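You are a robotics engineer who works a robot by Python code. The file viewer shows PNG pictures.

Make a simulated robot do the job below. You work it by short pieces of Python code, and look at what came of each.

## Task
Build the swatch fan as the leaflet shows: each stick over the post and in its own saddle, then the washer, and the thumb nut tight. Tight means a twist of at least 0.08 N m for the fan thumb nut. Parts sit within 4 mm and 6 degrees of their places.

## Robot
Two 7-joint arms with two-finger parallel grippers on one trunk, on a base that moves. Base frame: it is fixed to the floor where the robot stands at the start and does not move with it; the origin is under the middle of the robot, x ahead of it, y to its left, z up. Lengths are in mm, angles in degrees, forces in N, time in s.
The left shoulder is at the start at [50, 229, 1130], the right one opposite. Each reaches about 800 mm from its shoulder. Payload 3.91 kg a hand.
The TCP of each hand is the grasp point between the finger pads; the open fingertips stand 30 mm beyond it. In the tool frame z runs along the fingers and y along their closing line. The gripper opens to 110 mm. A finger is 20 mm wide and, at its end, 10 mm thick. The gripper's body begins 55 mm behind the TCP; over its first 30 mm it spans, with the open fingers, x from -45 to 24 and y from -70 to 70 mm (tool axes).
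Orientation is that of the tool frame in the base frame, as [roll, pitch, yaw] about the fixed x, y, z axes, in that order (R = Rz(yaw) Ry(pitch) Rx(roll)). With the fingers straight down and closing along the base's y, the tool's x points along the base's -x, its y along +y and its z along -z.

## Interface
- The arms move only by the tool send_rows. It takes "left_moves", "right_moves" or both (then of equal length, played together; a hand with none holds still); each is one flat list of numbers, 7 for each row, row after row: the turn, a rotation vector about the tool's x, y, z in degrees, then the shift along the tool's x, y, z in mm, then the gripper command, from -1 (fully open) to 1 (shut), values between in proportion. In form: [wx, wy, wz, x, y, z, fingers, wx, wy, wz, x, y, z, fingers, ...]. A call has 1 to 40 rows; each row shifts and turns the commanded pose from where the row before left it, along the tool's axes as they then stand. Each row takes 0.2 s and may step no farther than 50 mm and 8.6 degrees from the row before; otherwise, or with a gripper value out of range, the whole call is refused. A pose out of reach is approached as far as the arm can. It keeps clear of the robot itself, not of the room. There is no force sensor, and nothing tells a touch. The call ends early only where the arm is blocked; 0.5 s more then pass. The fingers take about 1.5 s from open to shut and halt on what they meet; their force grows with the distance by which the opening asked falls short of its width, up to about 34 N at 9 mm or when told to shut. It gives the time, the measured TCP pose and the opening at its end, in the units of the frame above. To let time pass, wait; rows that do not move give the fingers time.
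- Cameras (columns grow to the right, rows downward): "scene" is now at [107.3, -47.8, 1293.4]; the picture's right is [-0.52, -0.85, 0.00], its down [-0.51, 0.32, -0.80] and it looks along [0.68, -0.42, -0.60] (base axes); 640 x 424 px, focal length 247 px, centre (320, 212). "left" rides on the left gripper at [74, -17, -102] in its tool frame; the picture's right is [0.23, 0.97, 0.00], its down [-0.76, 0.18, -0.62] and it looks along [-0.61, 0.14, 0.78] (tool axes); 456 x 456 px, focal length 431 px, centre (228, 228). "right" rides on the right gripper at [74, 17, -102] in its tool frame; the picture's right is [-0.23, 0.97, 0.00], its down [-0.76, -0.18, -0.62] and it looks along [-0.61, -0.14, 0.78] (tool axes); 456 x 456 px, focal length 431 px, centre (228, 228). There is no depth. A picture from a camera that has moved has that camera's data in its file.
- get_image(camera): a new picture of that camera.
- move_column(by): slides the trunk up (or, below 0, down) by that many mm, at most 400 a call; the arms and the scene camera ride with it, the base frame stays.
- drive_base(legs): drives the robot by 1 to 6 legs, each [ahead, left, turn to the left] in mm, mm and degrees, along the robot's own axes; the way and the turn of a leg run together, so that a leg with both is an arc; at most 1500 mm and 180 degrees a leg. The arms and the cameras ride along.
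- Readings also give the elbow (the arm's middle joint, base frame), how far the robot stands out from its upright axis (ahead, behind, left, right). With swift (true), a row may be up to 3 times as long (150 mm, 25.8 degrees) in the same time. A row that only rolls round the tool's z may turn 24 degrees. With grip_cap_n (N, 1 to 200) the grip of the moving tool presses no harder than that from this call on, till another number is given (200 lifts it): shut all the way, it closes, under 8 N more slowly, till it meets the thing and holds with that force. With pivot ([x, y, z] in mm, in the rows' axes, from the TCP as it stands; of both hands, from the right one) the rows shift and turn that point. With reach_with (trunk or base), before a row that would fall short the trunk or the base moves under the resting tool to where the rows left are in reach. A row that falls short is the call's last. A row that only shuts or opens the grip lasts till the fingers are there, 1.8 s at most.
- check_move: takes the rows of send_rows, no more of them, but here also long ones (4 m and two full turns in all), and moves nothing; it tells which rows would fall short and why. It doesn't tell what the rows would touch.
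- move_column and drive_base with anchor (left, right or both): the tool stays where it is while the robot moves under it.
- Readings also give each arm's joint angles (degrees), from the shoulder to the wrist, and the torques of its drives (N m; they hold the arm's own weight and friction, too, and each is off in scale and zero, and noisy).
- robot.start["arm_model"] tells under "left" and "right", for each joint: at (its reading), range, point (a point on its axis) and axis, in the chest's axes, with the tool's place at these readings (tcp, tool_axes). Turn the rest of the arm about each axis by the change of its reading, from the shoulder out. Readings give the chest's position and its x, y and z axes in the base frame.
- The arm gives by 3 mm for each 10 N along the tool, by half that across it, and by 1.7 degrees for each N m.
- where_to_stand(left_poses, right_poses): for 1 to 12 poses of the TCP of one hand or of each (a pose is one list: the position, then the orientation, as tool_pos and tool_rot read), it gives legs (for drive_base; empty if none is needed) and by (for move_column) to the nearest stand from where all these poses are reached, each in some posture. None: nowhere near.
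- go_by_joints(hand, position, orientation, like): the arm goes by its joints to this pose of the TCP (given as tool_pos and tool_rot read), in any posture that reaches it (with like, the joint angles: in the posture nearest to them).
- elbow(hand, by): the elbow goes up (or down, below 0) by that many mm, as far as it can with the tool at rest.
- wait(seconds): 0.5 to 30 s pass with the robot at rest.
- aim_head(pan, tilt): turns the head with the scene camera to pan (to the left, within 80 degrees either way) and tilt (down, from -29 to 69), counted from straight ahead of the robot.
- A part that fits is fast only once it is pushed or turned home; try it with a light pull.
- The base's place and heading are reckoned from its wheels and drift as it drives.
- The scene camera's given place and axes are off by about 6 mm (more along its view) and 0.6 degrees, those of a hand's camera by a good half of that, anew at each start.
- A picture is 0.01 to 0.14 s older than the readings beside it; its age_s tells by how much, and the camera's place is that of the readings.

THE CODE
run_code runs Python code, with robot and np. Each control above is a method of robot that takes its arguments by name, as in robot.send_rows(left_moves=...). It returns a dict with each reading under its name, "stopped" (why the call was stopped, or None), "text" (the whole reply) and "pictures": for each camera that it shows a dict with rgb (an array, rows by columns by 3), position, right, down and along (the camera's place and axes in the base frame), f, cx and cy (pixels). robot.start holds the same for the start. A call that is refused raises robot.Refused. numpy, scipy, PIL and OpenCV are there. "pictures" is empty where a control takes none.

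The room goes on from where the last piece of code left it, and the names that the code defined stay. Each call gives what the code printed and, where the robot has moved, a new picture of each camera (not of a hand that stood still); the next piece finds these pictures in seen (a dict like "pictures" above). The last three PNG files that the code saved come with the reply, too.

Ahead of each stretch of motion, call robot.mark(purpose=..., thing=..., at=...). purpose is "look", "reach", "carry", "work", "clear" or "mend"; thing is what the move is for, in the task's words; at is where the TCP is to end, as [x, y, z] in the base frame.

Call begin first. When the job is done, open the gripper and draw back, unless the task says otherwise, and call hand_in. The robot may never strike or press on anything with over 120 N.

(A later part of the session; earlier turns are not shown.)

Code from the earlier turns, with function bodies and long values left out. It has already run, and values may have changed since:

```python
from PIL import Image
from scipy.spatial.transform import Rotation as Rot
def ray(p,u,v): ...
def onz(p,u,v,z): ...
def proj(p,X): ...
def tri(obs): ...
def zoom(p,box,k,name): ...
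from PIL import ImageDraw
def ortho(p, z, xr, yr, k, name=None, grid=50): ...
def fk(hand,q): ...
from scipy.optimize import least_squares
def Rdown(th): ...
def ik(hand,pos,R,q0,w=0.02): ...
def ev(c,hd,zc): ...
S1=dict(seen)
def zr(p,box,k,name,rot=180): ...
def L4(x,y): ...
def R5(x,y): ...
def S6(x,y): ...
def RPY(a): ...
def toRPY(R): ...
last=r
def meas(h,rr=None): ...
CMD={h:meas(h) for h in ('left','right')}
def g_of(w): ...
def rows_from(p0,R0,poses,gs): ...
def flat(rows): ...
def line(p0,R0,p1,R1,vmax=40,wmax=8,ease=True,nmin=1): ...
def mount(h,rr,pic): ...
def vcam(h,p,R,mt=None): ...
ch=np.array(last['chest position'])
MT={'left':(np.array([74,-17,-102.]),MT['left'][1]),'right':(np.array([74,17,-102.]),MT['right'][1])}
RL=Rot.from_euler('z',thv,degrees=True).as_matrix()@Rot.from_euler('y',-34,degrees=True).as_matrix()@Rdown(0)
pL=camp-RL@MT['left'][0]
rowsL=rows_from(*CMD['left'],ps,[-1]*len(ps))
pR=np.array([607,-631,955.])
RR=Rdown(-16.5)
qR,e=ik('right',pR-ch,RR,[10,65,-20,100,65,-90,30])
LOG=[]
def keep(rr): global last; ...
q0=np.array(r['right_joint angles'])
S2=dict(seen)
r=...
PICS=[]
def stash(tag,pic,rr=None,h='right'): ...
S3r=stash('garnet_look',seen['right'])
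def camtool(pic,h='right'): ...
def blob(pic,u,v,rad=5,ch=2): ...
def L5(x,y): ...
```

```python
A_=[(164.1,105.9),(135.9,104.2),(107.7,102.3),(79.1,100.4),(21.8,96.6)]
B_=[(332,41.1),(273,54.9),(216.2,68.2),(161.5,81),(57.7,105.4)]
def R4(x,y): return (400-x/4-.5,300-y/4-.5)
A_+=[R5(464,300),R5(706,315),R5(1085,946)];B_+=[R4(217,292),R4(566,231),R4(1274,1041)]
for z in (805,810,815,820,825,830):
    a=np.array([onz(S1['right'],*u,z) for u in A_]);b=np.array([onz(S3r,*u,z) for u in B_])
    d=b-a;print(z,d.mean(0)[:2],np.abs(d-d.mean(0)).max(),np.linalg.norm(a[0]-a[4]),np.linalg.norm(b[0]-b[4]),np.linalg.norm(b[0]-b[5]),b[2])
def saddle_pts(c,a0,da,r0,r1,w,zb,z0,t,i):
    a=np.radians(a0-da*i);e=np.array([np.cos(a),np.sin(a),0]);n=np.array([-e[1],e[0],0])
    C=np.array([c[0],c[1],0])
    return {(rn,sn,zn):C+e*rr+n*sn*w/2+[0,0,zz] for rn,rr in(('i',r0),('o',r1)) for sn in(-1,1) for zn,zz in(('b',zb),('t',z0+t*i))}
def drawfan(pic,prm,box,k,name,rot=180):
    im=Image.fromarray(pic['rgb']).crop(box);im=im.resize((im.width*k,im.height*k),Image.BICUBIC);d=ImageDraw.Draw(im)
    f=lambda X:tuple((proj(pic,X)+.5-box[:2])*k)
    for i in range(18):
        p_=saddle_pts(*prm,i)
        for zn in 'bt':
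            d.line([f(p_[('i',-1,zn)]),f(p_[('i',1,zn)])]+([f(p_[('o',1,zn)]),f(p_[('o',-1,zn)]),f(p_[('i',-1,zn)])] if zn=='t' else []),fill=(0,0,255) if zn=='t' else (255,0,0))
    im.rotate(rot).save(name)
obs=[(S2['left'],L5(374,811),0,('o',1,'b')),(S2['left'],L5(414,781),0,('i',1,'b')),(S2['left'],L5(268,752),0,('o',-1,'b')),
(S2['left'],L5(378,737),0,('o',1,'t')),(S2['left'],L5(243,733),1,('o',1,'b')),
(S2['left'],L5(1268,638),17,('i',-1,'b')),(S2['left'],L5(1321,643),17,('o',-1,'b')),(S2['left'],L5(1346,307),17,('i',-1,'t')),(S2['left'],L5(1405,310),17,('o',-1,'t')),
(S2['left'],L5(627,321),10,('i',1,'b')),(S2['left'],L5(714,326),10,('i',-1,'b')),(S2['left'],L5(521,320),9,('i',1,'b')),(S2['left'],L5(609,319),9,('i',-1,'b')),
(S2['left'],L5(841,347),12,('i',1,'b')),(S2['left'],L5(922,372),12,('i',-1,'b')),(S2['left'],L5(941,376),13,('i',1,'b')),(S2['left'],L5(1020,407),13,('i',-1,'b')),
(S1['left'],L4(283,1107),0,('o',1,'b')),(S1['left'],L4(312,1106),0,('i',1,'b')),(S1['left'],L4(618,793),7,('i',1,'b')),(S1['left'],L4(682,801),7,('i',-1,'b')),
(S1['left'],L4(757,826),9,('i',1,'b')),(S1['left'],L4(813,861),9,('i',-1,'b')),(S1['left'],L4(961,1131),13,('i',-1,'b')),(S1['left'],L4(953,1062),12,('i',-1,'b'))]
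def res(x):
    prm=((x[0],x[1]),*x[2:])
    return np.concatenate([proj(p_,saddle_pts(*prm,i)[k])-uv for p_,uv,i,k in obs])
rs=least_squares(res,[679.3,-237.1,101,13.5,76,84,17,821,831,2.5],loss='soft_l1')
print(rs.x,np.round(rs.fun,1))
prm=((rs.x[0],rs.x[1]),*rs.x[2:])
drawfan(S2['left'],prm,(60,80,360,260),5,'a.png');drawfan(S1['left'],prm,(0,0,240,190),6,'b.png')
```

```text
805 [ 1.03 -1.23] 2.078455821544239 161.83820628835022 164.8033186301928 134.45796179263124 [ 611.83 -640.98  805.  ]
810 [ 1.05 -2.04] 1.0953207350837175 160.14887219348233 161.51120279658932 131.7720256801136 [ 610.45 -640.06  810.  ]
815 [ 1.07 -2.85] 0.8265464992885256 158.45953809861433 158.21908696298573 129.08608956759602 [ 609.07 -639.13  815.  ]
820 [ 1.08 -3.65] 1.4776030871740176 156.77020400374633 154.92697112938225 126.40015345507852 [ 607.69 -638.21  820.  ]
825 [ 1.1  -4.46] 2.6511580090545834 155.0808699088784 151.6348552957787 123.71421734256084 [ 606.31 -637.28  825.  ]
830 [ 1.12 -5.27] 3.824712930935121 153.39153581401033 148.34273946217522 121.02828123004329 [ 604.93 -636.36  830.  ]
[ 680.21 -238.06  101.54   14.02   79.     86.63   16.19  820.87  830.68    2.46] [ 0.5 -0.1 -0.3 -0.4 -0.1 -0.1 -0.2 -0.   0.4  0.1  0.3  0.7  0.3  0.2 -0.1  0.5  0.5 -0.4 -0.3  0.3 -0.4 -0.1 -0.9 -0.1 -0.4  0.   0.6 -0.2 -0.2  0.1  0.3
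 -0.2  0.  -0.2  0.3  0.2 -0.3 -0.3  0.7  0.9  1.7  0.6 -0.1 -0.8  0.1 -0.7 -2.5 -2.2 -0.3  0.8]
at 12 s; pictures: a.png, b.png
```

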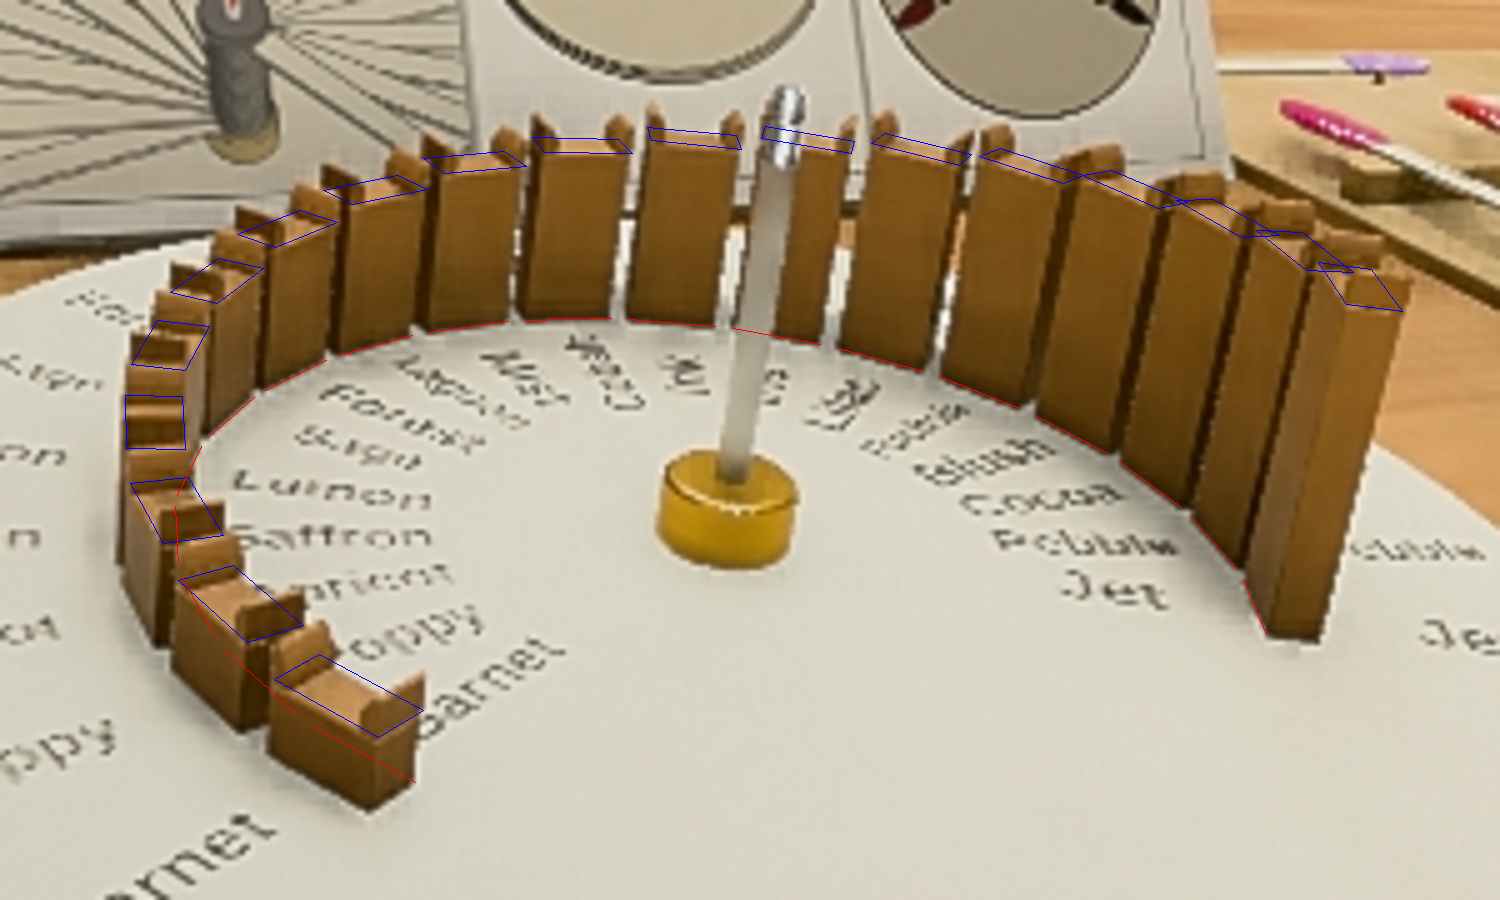

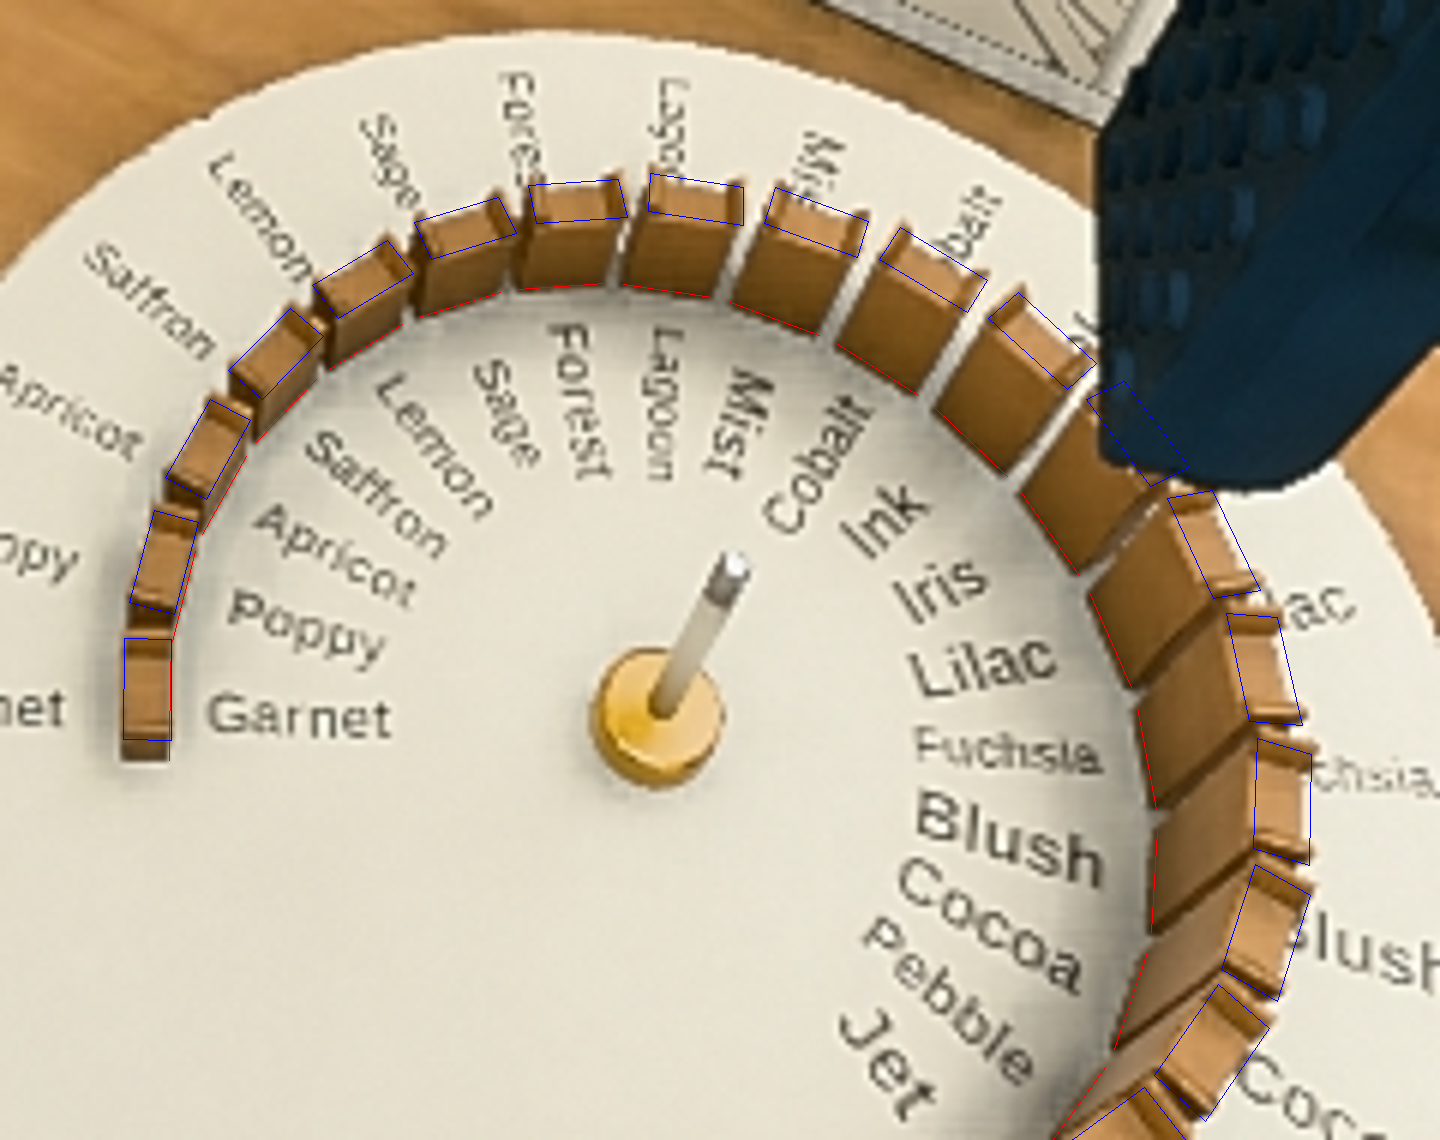

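```python
FAN=rs.x.copy()
c0=vcam('right',np.zeros(3),np.eye(3))
for sy in(-55,55):
    for sx in (10,-10): print(sx,sy,proj(c0,[sx,sy,30]))
def crop(pic,box,k,gain=1,gamma=1,pts=None):
    a=pic['rgb'] if isinstance(pic,dict) else pic
    a=(np.clip((a/255.)**gamma*gain,0,1)*255).astype(np.uint8)
    im=Image.fromarray(a).crop(box);im=im.resize((im.width*k,im.height*k),Image.BICUBIC)
    if pts is not None:
        d=ImageDraw.Draw(im)
        for u,v in pts:
            x,y=(u+.5-box[0])*k,(v+.5-box[1])*k
            d.line([(x-5,y),(x+5,y)],fill=(255,0,0));d.line([(x,y-5),(x,y+5)],fill=(255,0,0))
    return im
def side(ims,name):
    W=sum(i.width for i in ims);H=max(i.height for i in ims);o=Image.new('RGB',(W,H));x=0
    for i in ims:o.paste(i,(x,0));x+=i.width
    o.save(name)
pts=[proj(c0,[sx,sy,30]) for sy in(-55,55) for sx in(10,-10)]
side([crop(S3r,(20,150,110,260),8,gamma=.6,pts=pts),crop(S3r,(366,75,456,185),8,gamma=.6,pts=pts)],'a.png')
```

```text
10 -55 [ 71.27 169.79]
-10 -55 [ 94.77 213.98]
10 55 [390.74 101.4 ]
-10 55 [390.68 155.81]
at 12 s; pictures: a.png
```

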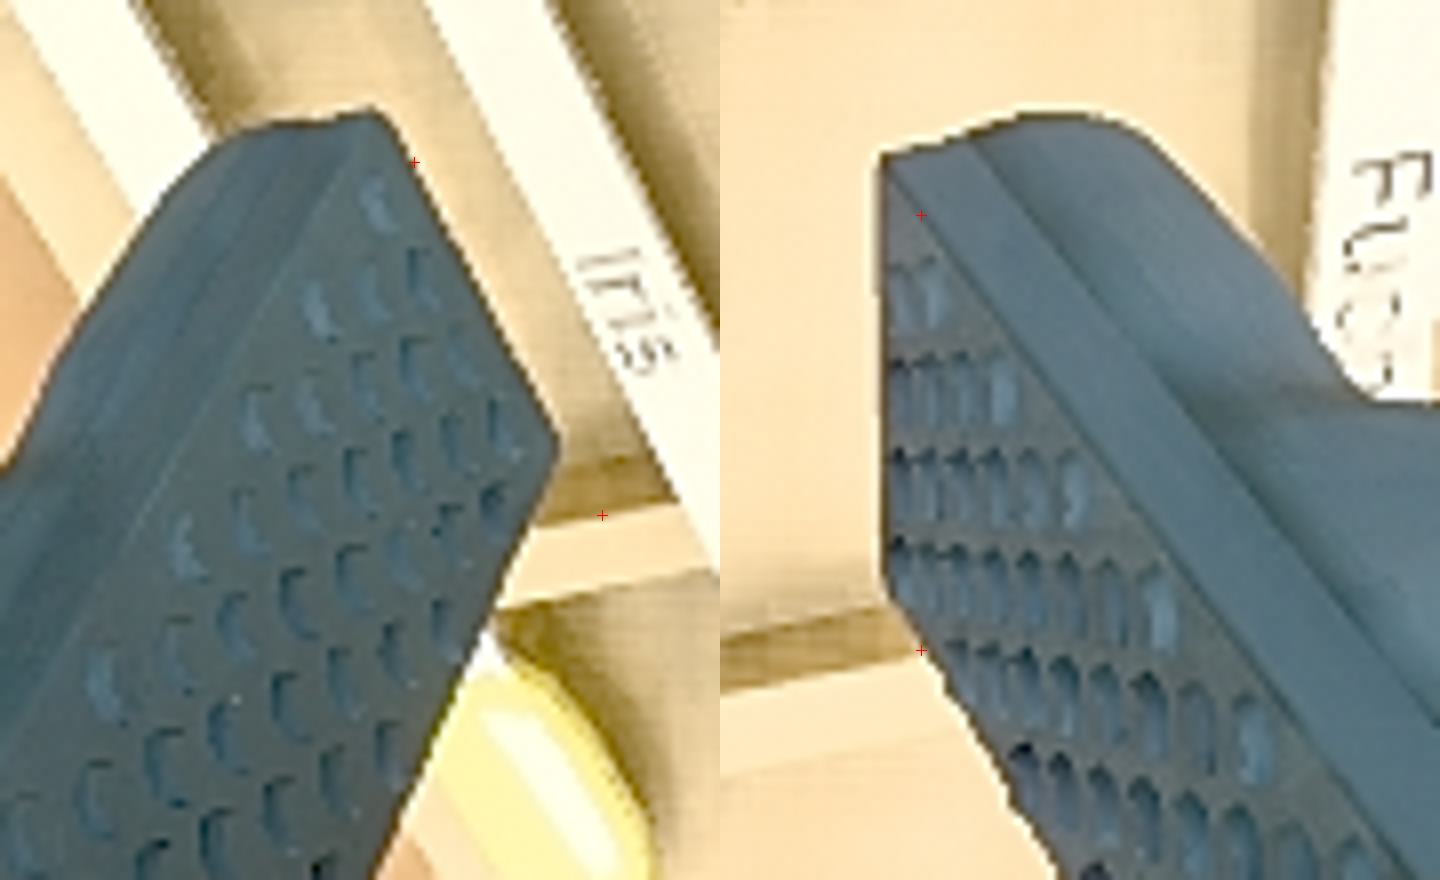

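```python
TIPS=[((10,-55,30),(66.4,162.8)),((-10,-55,30),(89.5,205.4)),((10,55,30),(385.5,93.9)),((-10,55,30),(385.7,147.4))]
GW={'right':-1,'left':-1}
def E(th): return np.array([np.cos(np.radians(th)),np.sin(np.radians(th)),0])
def send(poses,gs,h='right',**kw):
    if np.isscalar(gs): gs=[gs]*len(poses)
    rows=rows_from(*CMD[h],poses,gs)
    rr=keep(robot.send_rows(**{h+'_moves':flat(rows)},**kw))
    CMD[h]=poses[-1];GW[h]=gs[-1]
    p,R=meas(h)
    print('n=%d'%len(rows),'stopped',rr['stopped'],'cmd',CMD[h][0],'err',p-CMD[h][0],'rot',Rot.from_matrix(R@CMD[h][1].T).as_rotvec(degrees=True),'w',rr[h+'_width'],'q',np.round(rr[h+'_joint angles']).astype(int))
    return rr
def snap(tag,h='right'):
    rr=robot.get_image(camera=h)
    pic=stash(tag,rr['pictures'][h],rr if h+'_tool_pos' in rr else None,h)
    return pic
tgt=np.array([608,-638.5,0])+26*E(-16.5)+[0,0,885]
robot.mark(purpose="reach",thing="Garnet stick",at=list(map(float,tgt)))
ps=line(*CMD['right'],tgt,Rdown(-16.5),nmin=6)
r=send(ps,g_of(24))
print(r['text']);print(r['pictures'].keys())
G1=snap('garnet_hover')
print(camtool(G1)[0]-CMD['right'][0],toRPY(camtool(G1)[1]),G1['rd'][0]-CMD['right'][0])
crop(G1,(0,0,456,330),3,gamma=.8).save('a.png')
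```

```text
n=6 stopped None cmd [ 632.93 -645.88  885.  ] err [ 2.27 -0.42  1.6 ] rot [-0.06 -0.19 -0.2 ] w 24.5 q [-49 108  15  91 103 -55  24]
clock: 13.9
left_tool_pos: [576.0, -107.9, 926.6]
left_tool_rot: [179.8, 34.0, 125.0]
left_width: 110.2
left_joint angles: [76.7, 40.0, -102.4, 135.2, -138.4, 59.3, -128.5]
left_joint torques: [9.87, -1.07, 3.11, 1.31, -0.41, -0.34, -0.12]
left_elbow: [536.6, 275.5, 1129.4]
right_tool_pos: [635.2, -646.3, 886.6]
right_tool_rot: [-180.0, 0.2, 163.3]
right_width: 24.5
right_joint angles: [-49.3, 108.2, 15.3, 91.4, 103.3, -55.0, 24.3]
right_joint torques: [8.47, 7.47, 4.53, -1.14, -0.13, 0.03, 0.0]
right_elbow: [383.7, -657.7, 1244.3]
right joints allow a turn about the tool's z of: [180.0, -190.0]
trunk travel left (down, up): [-409.0, 94.0]
robot x, y, heading: [245.2, -138.6, 0.1]
stands out: [437.0, 295.0, 477.0, 581.0]
chest position: [244.8, -137.9, 1192.1]
chest axes: [[1.0, 0.0018, 0.0001], [-0.0018, 1.0, 0.0], [-0.0001, 0.0, 1.0]]
head pan, tilt: [-18.0, 62.1]
dict_keys([])
[ 3.   -1.08  1.26] [179.97   0.36 163.31] [ 2.27 -0.42  1.6 ]
at 14 s; pictures: scene, right, a.png
```

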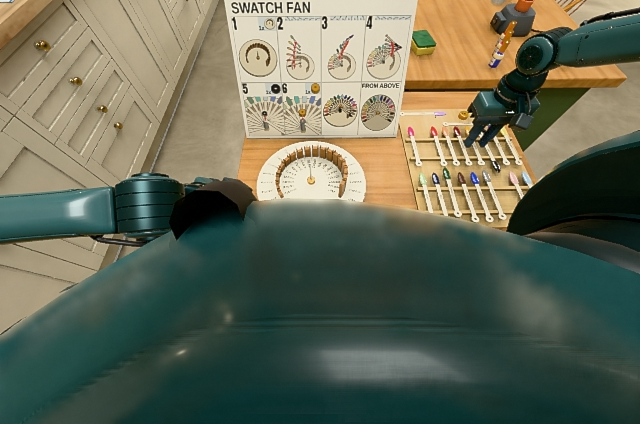

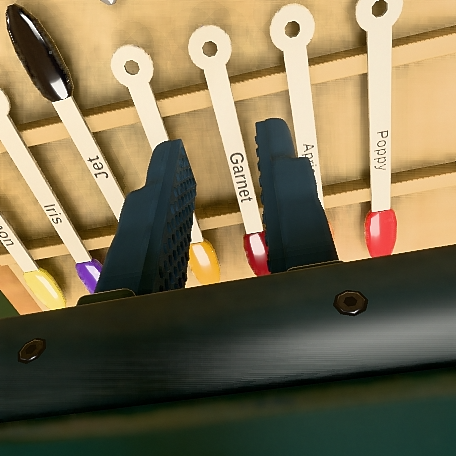

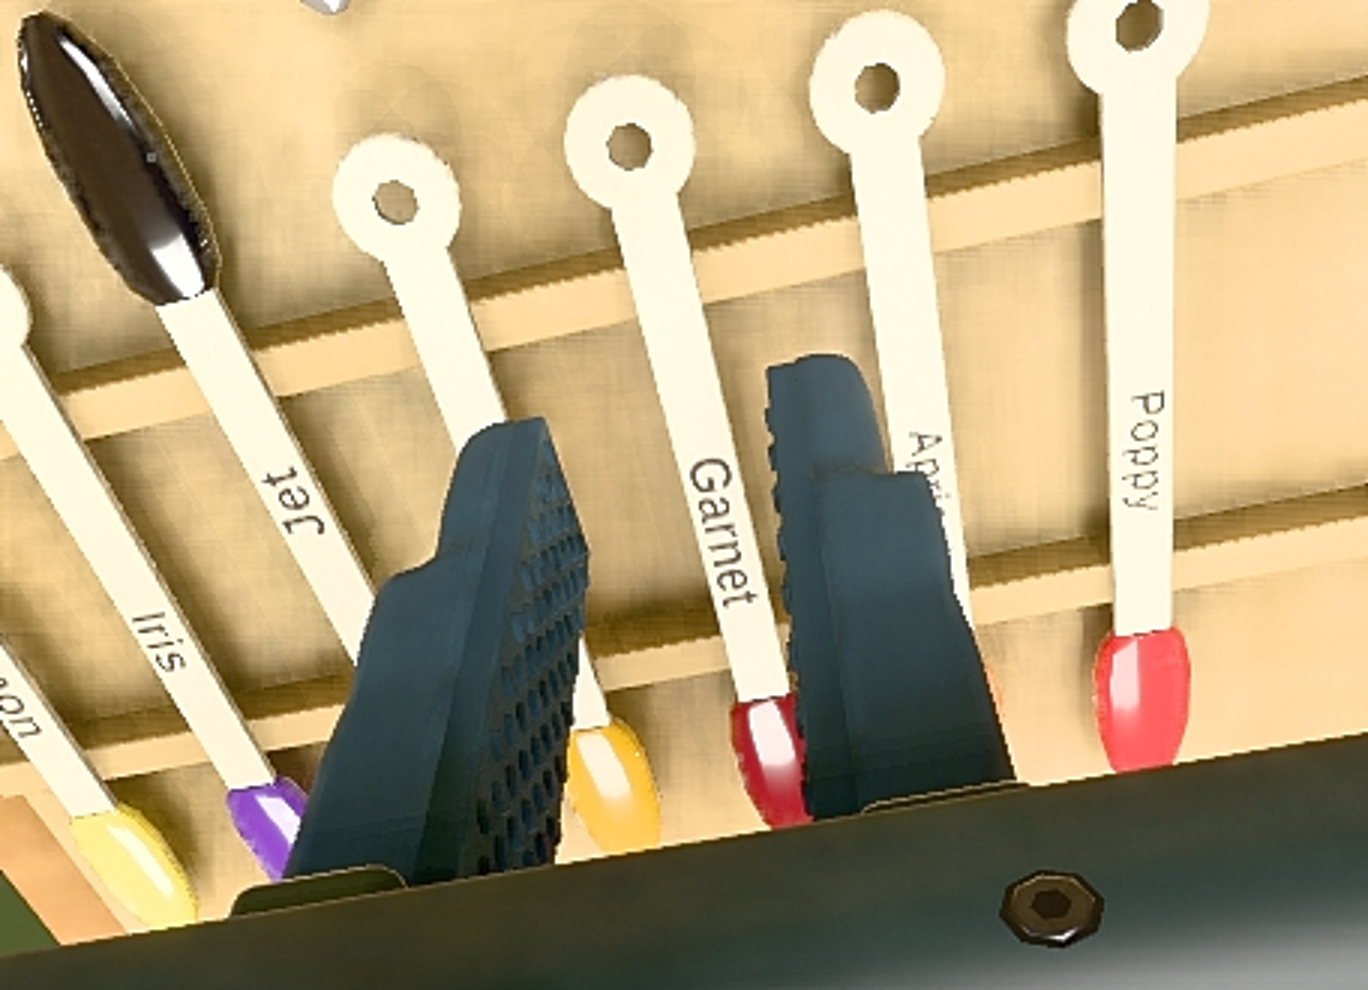

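```python
from scipy.ndimage import map_coordinates, gaussian_filter
def samp(g,pic,X):
    uv=proj(pic,X); v=map_coordinates(g,[uv[...,1],uv[...,0]],order=1,mode='constant',cval=np.nan); return v
def white(pic):
    a=pic['rgb'].astype(float); return a.min(2)*0.5+a[...,1]*0.5
def edge1(prof,ss,sign):
    # strongest edge of given sign, sub-sample by centroid of gradient
    if np.isnan(prof).any(): return np.nan,0
    d=np.gradient(gaussian_filter(prof,2.0))*sign
    i=np.argmax(d); 
    if i<2 or i>len(d)-3: return np.nan,0
    lo=i;hi=i
    while lo>0 and d[lo-1]>0.4*d[i]: lo-=1
    while hi<len(d)-1 and d[hi+1]>0.4*d[i]: hi+=1
    w=d[lo:hi+1]-0.4*d[i]
    return (w*ss[lo:hi+1]).sum()/w.sum(),d[i]/(ss[1]-ss[0])
def fitcircle(pic,c,z,r,sign,angs,g=None,win=1.8,it=3,fixr=False):
    g=white(pic) if g is None else g
    c=np.array(c[:2],float)
    for k in range(it):
        ss=np.arange(max(r-win,0.3),r+win,0.05);pts=[]
        for a in angs:
            e=E(a);X=np.r_[c,z]+ss[:,None]*e
            s_,st=edge1(samp(g,pic,X),ss,sign)
            if np.isfinite(s_) and st>8: pts.append(c+s_*e[:2])
        pts=np.array(pts)
        if len(pts)<8: return None
        f=least_squares(lambda x:np.linalg.norm(pts-x[:2],axis=1)-(r if fixr else x[2]),np.r_[c,r],loss='cauchy',f_scale=0.15)
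        c=f.x[:2]
        if not fixr: r=f.x[2]
        win=max(win*0.7,1.0)
    return c,r,np.median(np.abs(f.fun)),len(pts)
def fiteye(pic,uv,z,th):
    c=onz(pic,*uv,z)
    h=fitcircle(pic,c,z,2.8,+1,np.arange(0,360,10),win=1.8)
    o=fitcircle(pic,h[0] if h else c,z,8.3,-1,th+np.arange(50,311,8),win=1.8)
    return h,o
EY={'S1':(S1['right'],dict(poppy=(164.1,105.9),apricot=(135.9,104.2),garnet=(107.7,102.3),saffron=(79.1,100.4),iris=(21.8,96.6))),
'S3':(S3r,dict(poppy=(332,41.1),apricot=(273,54.9),garnet=(216.2,68.2),saffron=(161.5,81),iris=(57.7,105.4))),
'G1':(G1,dict(poppy=(379,8),apricot=(292,29),garnet=(209.5,48.5),saffron=(131.5,67)))}
OB=[]
for k,(pic,d) in EY.items():
    for nm,uv in d.items():
        h,o=fiteye(pic,uv,817,-16.5)
        print(k,nm,h,o)
        OB.append((k,nm,proj(pic,np.r_[h[0],817])))
```

```text
S1 poppy (array([ 625.99, -575.45]), np.float64(2.8392058943291136), np.float64(0.1105775474605788), 36) (array([ 625.74, -575.28]), np.float64(8.427917224226855), np.float64(0.1699347767367012), 33)
S1 apricot (array([ 616.8 , -605.67]), np.float64(2.710998180957598), np.float64(0.0994457817789074), 36) (array([ 616.63, -605.47]), np.float64(8.453279473512575), np.float64(0.0984556915266257), 33)
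S1 garnet (array([ 607.47, -635.72]), np.float64(2.592580995119357), np.float64(0.10766813659137608), 36) (array([ 607.58, -635.65]), np.float64(8.315533907758825), np.float64(0.1475920651535958), 33)
S1 saffron (array([ 598.2 , -666.13]), np.float64(2.6874404403672507), np.float64(0.11697458477797973), 36) (array([ 598.37, -665.89]), np.float64(8.248463268534797), np.float64(0.15906101651240157), 33)
S1 iris (array([ 579.72, -726.2 ]), np.float64(2.6041659096839753), np.float64(0.16125295405604878), 36) (array([ 579.7 , -726.06]), np.float64(8.221699637451477), np.float64(0.12765118391872043), 33)
S3 poppy (array([ 626.97, -578.73]), np.float64(2.7502285381013443), np.float64(0.08622296061523715), 36) (array([ 626.83, -578.85]), np.float64(8.286098851160437), np.float64(0.05865916667332982), 33)
S3 apricot (array([ 617.68, -608.81]), np.float64(2.7112190517146373), np.float64(0.0835614523668764), 36) (array([ 617.61, -608.77]), np.float64(8.298842726938371), np.float64(0.05716022168078716), 33)
S3 garnet (array([ 608.55, -638.86]), np.float64(2.753252890006242), np.float64(0.07285404472745238), 36) (array([ 608.52, -638.69]), np.float64(8.25204349201681), np.float64(0.07792255449100693), 33)
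S3 saffron (array([ 599.37, -668.8 ]), np.float64(2.7771992990682812), np.float64(0.06360307717032976), 36) (array([ 599.32, -668.68]), np.float64(8.293383794835442), np.float64(0.08541399342719913), 33)
S3 iris (array([ 580.94, -728.64]), np.float64(2.7832600177508198), np.float64(0.07242742209488151), 36) (array([ 580.91, -728.41]), np.float64(8.224748997879923), np.float64(0.0878532987366647), 33)
G1 poppy (array([ 627.57, -579.52]), np.float64(2.8072812450348064), np.float64(0.05550139509429286), 27) (array([ 627.32, -579.64]), np.float64(8.358120905400858), np.float64(0.028150664995447272), 15)
G1 apricot (array([ 618.27, -609.79]), np.float64(2.8378770408868332), np.float64(0.05744170189891351), 36) (array([ 618.  , -609.73]), np.float64(8.347098361001597), np.float64(0.0934935193237596), 33)
G1 garnet (array([ 608.99, -639.98]), np.float64(2.860486081496986), np.float64(0.07744100165133205), 36) (array([ 608.83, -639.86]), np.float64(8.282224279443641), np.float64(0.06478596677034076), 33)
G1 saffron (array([ 599.76, -670.08]), np.float64(2.8600007587839866), np.float64(0.07481774662237117), 36) (array([ 599.73, -669.88]), np.float64(8.262396122181288), np.float64(0.09297220950274898), 33)
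at 14 s; pictures: none, as the robot has not moved
```

```python
TIPS+=[((10,-12.25,30),(180.5,138.5)),((-10,-12.25,30),(195.5,183.8)),((10,12.25,30),(255.2,121.8))]
def mt_of(x):
    return MT['right'][0]+x[:3],Rot.from_rotvec(np.radians(x[3:6])).as_matrix()@MT['right'][1]
def toolpose(pic):
    p1,R1=camtool(pic);p2,R2=pic['rd'] if 'rd' in pic else (p1,R1)
    return p1,R1
S1['right']['rd']=(np.array([524.9,-478.9,1182.1]),RPY([179.9,0,-179.9]))
pk=list(EY);nms=['poppy','apricot','garnet','saffron','iris']
def resBA(x):
    mt=mt_of(x);out=[x[:3]/2.5,x[3:6]/0.35]
    c0=vcam('right',np.zeros(3),np.eye(3),mt)
    hw=x[6]
    for X,uv in TIPS: out.append((proj(c0,[np.sign(X[0])*hw,X[1]+np.sign(X[1])*x[7],X[2]])-uv)/0.5)
    out.append([(hw-10)/0.5,x[7]/0.3])
    z=x[8];F=x[9:19].reshape(5,2);D=x[19:].reshape(-1,6)
    for k,nm,uv in OB:
        i=pk.index(k);p,R=toolpose(EY[k][0])
        c=vcam('right',p+D[i,:3],Rot.from_rotvec(np.radians(D[i,3:])).as_matrix()@R,mt)
        out.append((proj(c,np.r_[F[nms.index(nm)],z])-uv)/0.2)
    out.append((D/[.7,.7,.7,.07,.07,.07]).ravel())
    return np.concatenate(out)
x0=np.r_[np.zeros(6),10,0,817,627,-578,618,-608,608,-638,599,-668,581,-728,np.zeros(18)]
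f=least_squares(resBA,x0)
sd=np.sqrt(np.diag(np.linalg.inv(f.jac.T@f.jac)))
print(f.x[:19]);print(sd[:19]);print(f.x[19:].reshape(-1,6));print(np.round(f.fun,1))
F=f.x[9:19].reshape(5,2);print(np.linalg.norm(np.diff(F,axis=0),axis=1))
```

```text
[  -1.27    2.57   -2.83    0.41   -0.21    0.05    9.7     0.74  817.54  630.35 -578.23  621.01 -608.72  611.71 -639.23  602.4  -669.73  583.73 -730.7 ]
[0.45 0.41 0.46 0.13 0.17 0.1  0.08 0.12 1.18 0.72 0.57 0.7  0.57 0.68 0.61 0.66 0.69 0.67 0.88]
[[-0.04 -0.56  0.08 -0.03  0.   -0.01]
 [-0.06  0.16  0.72  0.01 -0.   -0.01]
 [ 0.1   0.4  -0.8  -0.   -0.    0.01]]
[-0.5  1.  -1.1  1.2 -0.6  0.2  0.2 -0.5 -0.1 -0.2  0.2  0.4  0.5 -0.9 -0.1 -0.8  0.8  1.1 -1.2  0.8 -0.6  2.5 -0.1  0.2 -0.1 -0.3 -0.6  0.2  0.6  0.  -0.
 -0.1  0.3 -0.   0.3  0.4 -0.1 -0.2 -0.6 -0.1  0.   0.  -0.2 -0.  -0.1 -0.2  0.2  0.1  0.2  0.1 -0.1 -0.8  0.1 -0.5  0.  -0.2 -0.1  0.2  1.   0.1 -0.  -0.2
  0.1  0.6 -1.1 -0.  -0.   0.2]
[31.89 31.89 31.89 63.77]
at 14 s; pictures: none, as the robot has not moved
```

```python
XM=f.x[:6].copy();MTc=mt_of(XM)
def cal(pic,pose=None):
    p,R=pose if pose is not None else camtool(pic)
    c=vcam('right',p,R,MTc);c['rgb']=pic['rgb'];return c
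def fitshaft(c,eye,z,th,s0=11,s1=84,win=2.0,hw=4.5):
    g=white(c);dark=c['rgb'].max(2).astype(float)
    off=0.;out=None
    for it in range(2):
        e,n=E(th),E(th+90);rows=[]
        for s_ in np.arange(s0,s1,1.5):
            for sg in(-1,1):
                ss=np.arange(hw-win,hw+win,0.05)
                X=np.r_[eye[:2],z]+e*s_+n*off+sg*ss[:,None]*n
                dk=samp(dark,c,X)
                if np.isnan(dk).any() or dk[-15:].min()<105 or dk[:10].max()<150: continue
                x,st=edge1(samp(g,c,X),ss,-1)
                if np.isfinite(x) and st>8: rows.append((s_,sg,off+sg*x))
        rows=np.array(rows)
        if len(rows)<8: return None
        ff=least_squares(lambda x:np.r_[x[0]+x[1]*rows[:,0]+x[2]*rows[:,1]-rows[:,2],x[0]*0.5],[0,0,hw],loss='cauchy',f_scale=0.15)
        th=th+np.degrees(np.arctan(ff.x[1]));off=ff.x[0];win=1.3
        out=dict(th=th,off=off,w=2*ff.x[2],n=len(rows),mad=np.median(np.abs(ff.fun)))
    return out
def fitstick(c,eye,z,th,**kw):
    h,o=fiteye(c,proj(c,np.r_[eye[:2],z]),z,th)
    sh=fitshaft(c,(h[0]+o[0])/2,z,th,**kw)
    return dict(eye=np.r_[(h[0]+o[0])/2,z],hole=h[0],rh=h[1],ro=o[1],dho=h[0]-o[0],**sh)
def pr(d): print({k:(np.round(v,2).tolist() if not isinstance(v,str) else v) for k,v in d.items()})
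c=cal(G1,CMD['right'])
for nm,uv in EY['G1'][1].items():
    st=fitstick(c,onz(c,*uv,816.5),816.5,-16.5);pr(st)
    if nm=='garnet': stG=st
ortho(c,816.5,(590,740),(-720,-560),8,'a.png',grid=10)
```

```text
{'eye': [626.74, -577.41, 816.5], 'hole': [626.87, -577.35], 'rh': 2.84, 'ro': 8.44, 'dho': [0.24, 0.12], 'th': -16.76, 'off': -0.19, 'w': 9.16, 'n': 87, 'mad': 0.07}
{'eye': [617.46, -607.98, 816.5], 'hole': [617.59, -608.0], 'rh': 2.87, 'ro': 8.46, 'dho': [0.27, -0.05], 'th': -16.85, 'off': -0.04, 'w': 8.98, 'n': 73, 'mad': 0.06}
{'eye': [608.24, -638.62, 816.5], 'hole': [608.33, -638.68], 'rh': 2.91, 'ro': 8.41, 'dho': [0.16, -0.12], 'th': -16.84, 'off': 0.0, 'w': 8.91, 'n': 80, 'mad': 0.05}
{'eye': [599.06, -669.24, 816.5], 'hole': [599.07, -669.35], 'rh': 2.91, 'ro': 8.42, 'dho': [0.03, -0.21], 'th': -16.95, 'off': -0.03, 'w': 8.9, 'n': 29, 'mad': 0.06}
at 14 s; pictures: a.png
```

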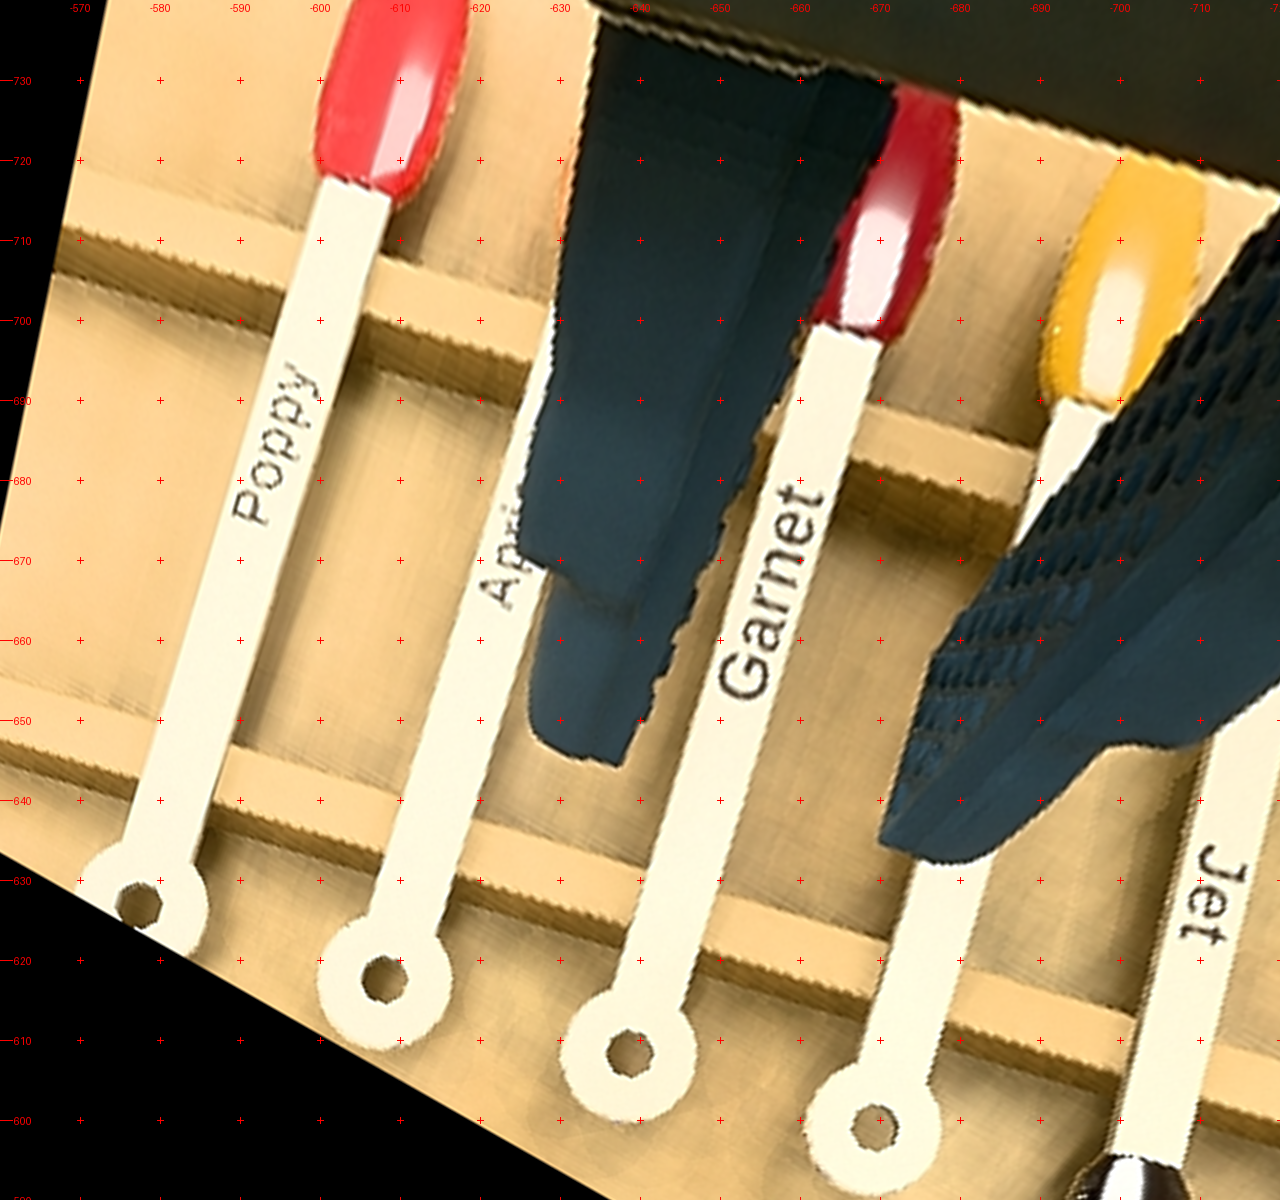

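```python
D=34.
tgt=stG['eye']+D*E(stG['th'])+[0,0,27.2]
robot.mark(purpose="reach",thing="Garnet stick",at=list(map(float,tgt)))
ps=line(*CMD['right'],tgt,Rdown(stG['th']),vmax=18)
r=send(ps,g_of(24))
G2=snap('garnet_down')
c=cal(G2,CMD['right'])
pr(fitstick(c,stG['eye'],816.5,stG['th']))
for k in (-1,1): pr(fitstick(c,stG['eye']+32*k*E(73.2),816.5,stG['th']))
print(camtool(G2)[0]-CMD['right'][0])
crop(G2,(0,0,456,330),3,gamma=.8).save('a.png')
```

```text
n=3 stopped None cmd [ 640.78 -648.47  843.7 ] err [ 0.42 -1.03  1.9 ] rot [-0.06 -0.19  0.14] w 24.1 q [-62 113  20  86 108 -47  22]
{'eye': [609.19, -637.41, 816.5], 'hole': [609.33, -637.49], 'rh': 2.9, 'ro': 8.27, 'dho': [0.27, -0.14], 'th': -17.15, 'off': -0.02, 'w': 8.65, 'n': 49, 'mad': 0.05}
{'eye': [599.92, -667.57, 816.5], 'hole': [599.99, -667.7], 'rh': 2.9, 'ro': 8.27, 'dho': [0.13, -0.25], 'th': -17.15, 'off': -0.11, 'w': 8.7, 'n': 27, 'mad': 0.04}
{'eye': [618.51, -607.24, 816.5], 'hole': [618.66, -607.25], 'rh': 2.87, 'ro': 8.31, 'dho': [0.3, -0.03], 'th': -17.22, 'off': 0.01, 'w': 8.74, 'n': 63, 'mad': 0.05}
[ 1.68 -0.87  1.68]
at 15 s; pictures: scene, right, a.png
```

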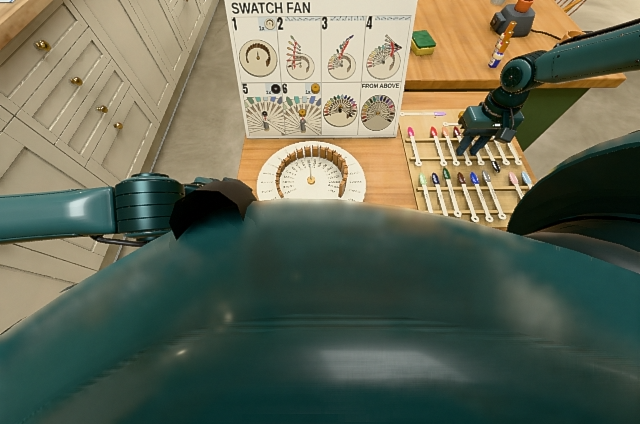

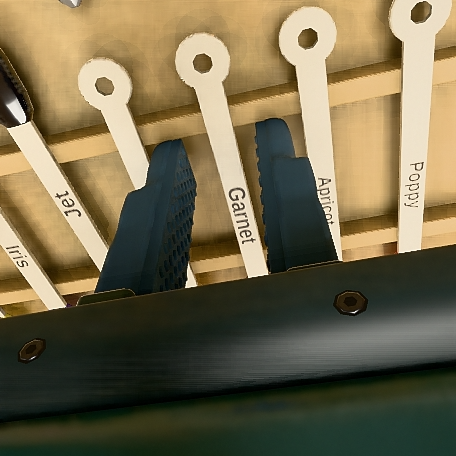

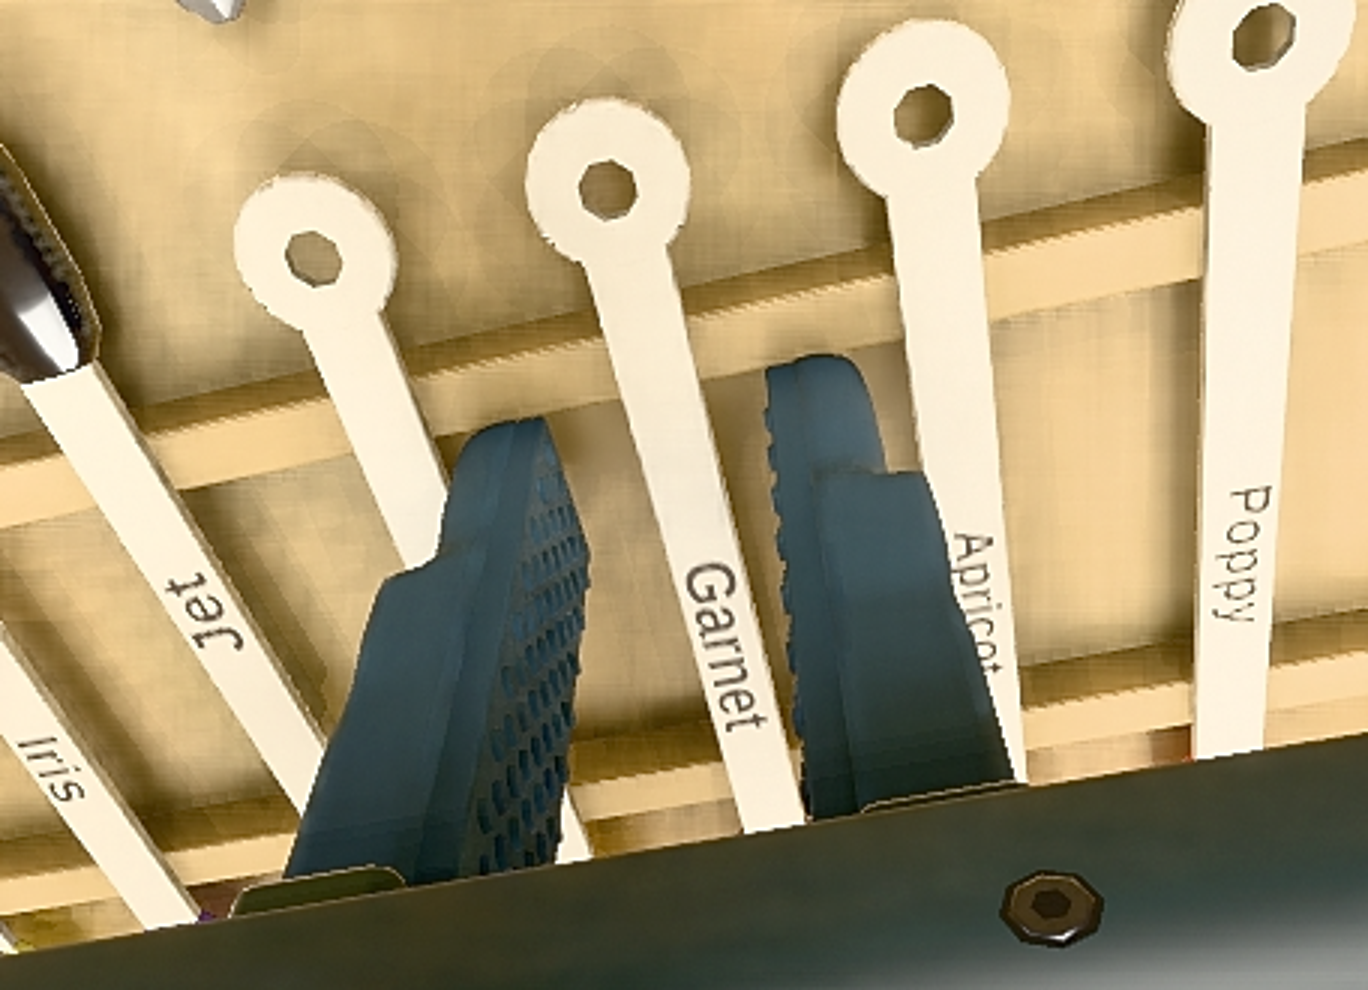

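```python
EY['G2']=(G2,dict(poppy=(421,12),apricot=(307,38),garnet=(202,63),saffron=(104,86)))
OB=[]
for k,(pic,d) in EY.items():
    c=cal(pic)
    for nm,uv in d.items():
        h,o=fiteye(c,uv,817,-16.5)
        OB.append((k,nm,proj(c,np.r_[h[0] if nm=='poppy' and k[0]=='G' else (h[0]+o[0])/2,817])))
pk=list(EY)
def toolpose(pic):
    p1,R1=camtool(pic);p2,R2=pic['rd']
    return (p1+p2)/2,R1
x0=np.r_[np.zeros(6),10,0,817,627,-578,618,-608,608,-638,599,-668,581,-728,np.zeros(24)]
f=least_squares(resBA,x0)
sd=np.sqrt(np.diag(np.linalg.inv(f.jac.T@f.jac)))
print(f.x[:19]);print(sd[:19]);print(f.x[19:].reshape(-1,6));print(np.round(f.fun,1))
F=f.x[9:19].reshape(5,2);print(np.linalg.norm(np.diff(F,axis=0),axis=1))
print('tool above stick',toolpose(G2)[0][2]+f.x[19:].reshape(-1,6)[3,2]-f.x[8])
for k in pk: print(k,camtool(EY[k][0])[0]-EY[k][0]['rd'][0])
print(seen['right']['position'],G2['position'],np.abs(seen['right']['rgb'].astype(int)-G2['rgb']).mean())
```

```text
[  -1.3     2.44   -2.87    0.37   -0.2     0.03    9.7     0.74  817.4   629.62 -577.95  620.18 -608.44  610.92 -638.92  601.67 -669.4   582.96 -730.4 ]
[0.42 0.37 0.45 0.12 0.15 0.1  0.08 0.12 0.95 0.57 0.45 0.55 0.45 0.53 0.48 0.52 0.55 0.53 0.71]
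[[-0.02 -0.47  0.11 -0.02 -0.   -0.03]
 [-0.06  0.29  0.57  0.02 -0.   -0.02]
 [-0.26  0.31 -1.03 -0.01  0.    0.02]
 [ 0.34 -0.14  0.35 -0.01  0.    0.02]]
[-0.5  1.  -1.1  1.1 -0.6  0.1  0.2 -0.5 -0.2 -0.1  0.2  0.4  0.4 -0.9 -0.1 -0.8  0.8  1.1 -1.1  0.8 -0.6  2.5  0.1  0.8 -0.2 -0.2 -0.4 -0.3  0.4 -0.1  0.
 -0.1  0.7  0.4 -0.2 -0.  -0.5 -0.4 -0.   0.1  0.   0.  -0.3 -0.3 -0.   0.1  0.3  0.   0.2  0.  -0.2 -0.2  0.2 -0.   0.2  0.3 -0.2  0.  -0.  -0.7  0.2 -0.3
 -0.  -0.4 -0.1  0.4  0.8  0.2 -0.  -0.2 -0.4  0.4 -1.5 -0.1  0.   0.3  0.5 -0.2  0.5 -0.2  0.1  0.2]
[31.92 31.86 31.85 63.8 ]
tool above stick 28.440544212650934
S1 [ 1.52  0.34 -0.16]
S3 [ 1.59 -0.15 -0.55]
G1 [ 0.73 -0.66 -0.34]
G2 [ 1.27  0.16 -0.22]
[ 576.1 -611.7  947.1] [ 576.1 -611.7  947.1] 6.932482430491433
at 15 s; pictures: none, as the robot has not moved
```

```python
XM=f.x[:6].copy();MTc=mt_of(XM)
st=fitstick(cal(G2,CMD['right']),stG['eye'],815.0,-17.1);pr(st)
tgt=st['eye']+D*E(st['th'])+[0,0,27.2]
R_=Rdown(st['th'])
r=send([(tgt,R_),(tgt,R_),(tgt,R_)],[g_of(24),g_of(24),1],grip_cap_n=18)
G3=snap('garnet_closed')
def held(pic,zt=27.2,d=34.):
    c=cal(pic,(np.zeros(3),Rdown(0)))
    return fitstick(c,np.array([-d,0,-zt]),-zt,0,s0=10,s1=24)
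pr(held(G3))
crop(G3,(0,0,456,330),3,gamma=.8).save('a.png')
```

```text
{'eye': [609.56, -637.76, 815.0], 'hole': [609.69, -637.84], 'rh': 2.94, 'ro': 8.36, 'dho': [0.27, -0.15], 'th': -17.14, 'off': -0.01, 'w': 8.76, 'n': 48, 'mad': 0.04}
n=3 stopped None cmd [ 642.05 -647.78  842.2 ] err [ 0.35 -0.42  0.  ] rot [0.15 0.16 0.24] w 7.8 q [-63 113  20  85 109 -47  22]
{'eye': [-33.08, -0.15, -27.2], 'hole': [-32.98, -0.2], 'rh': 2.99, 'ro': 8.54, 'dho': [0.2, -0.1], 'th': -0.55, 'off': 0.07, 'w': 9.03, 'n': 17, 'mad': 0.07}
at 17 s; pictures: scene, right, a.png
```

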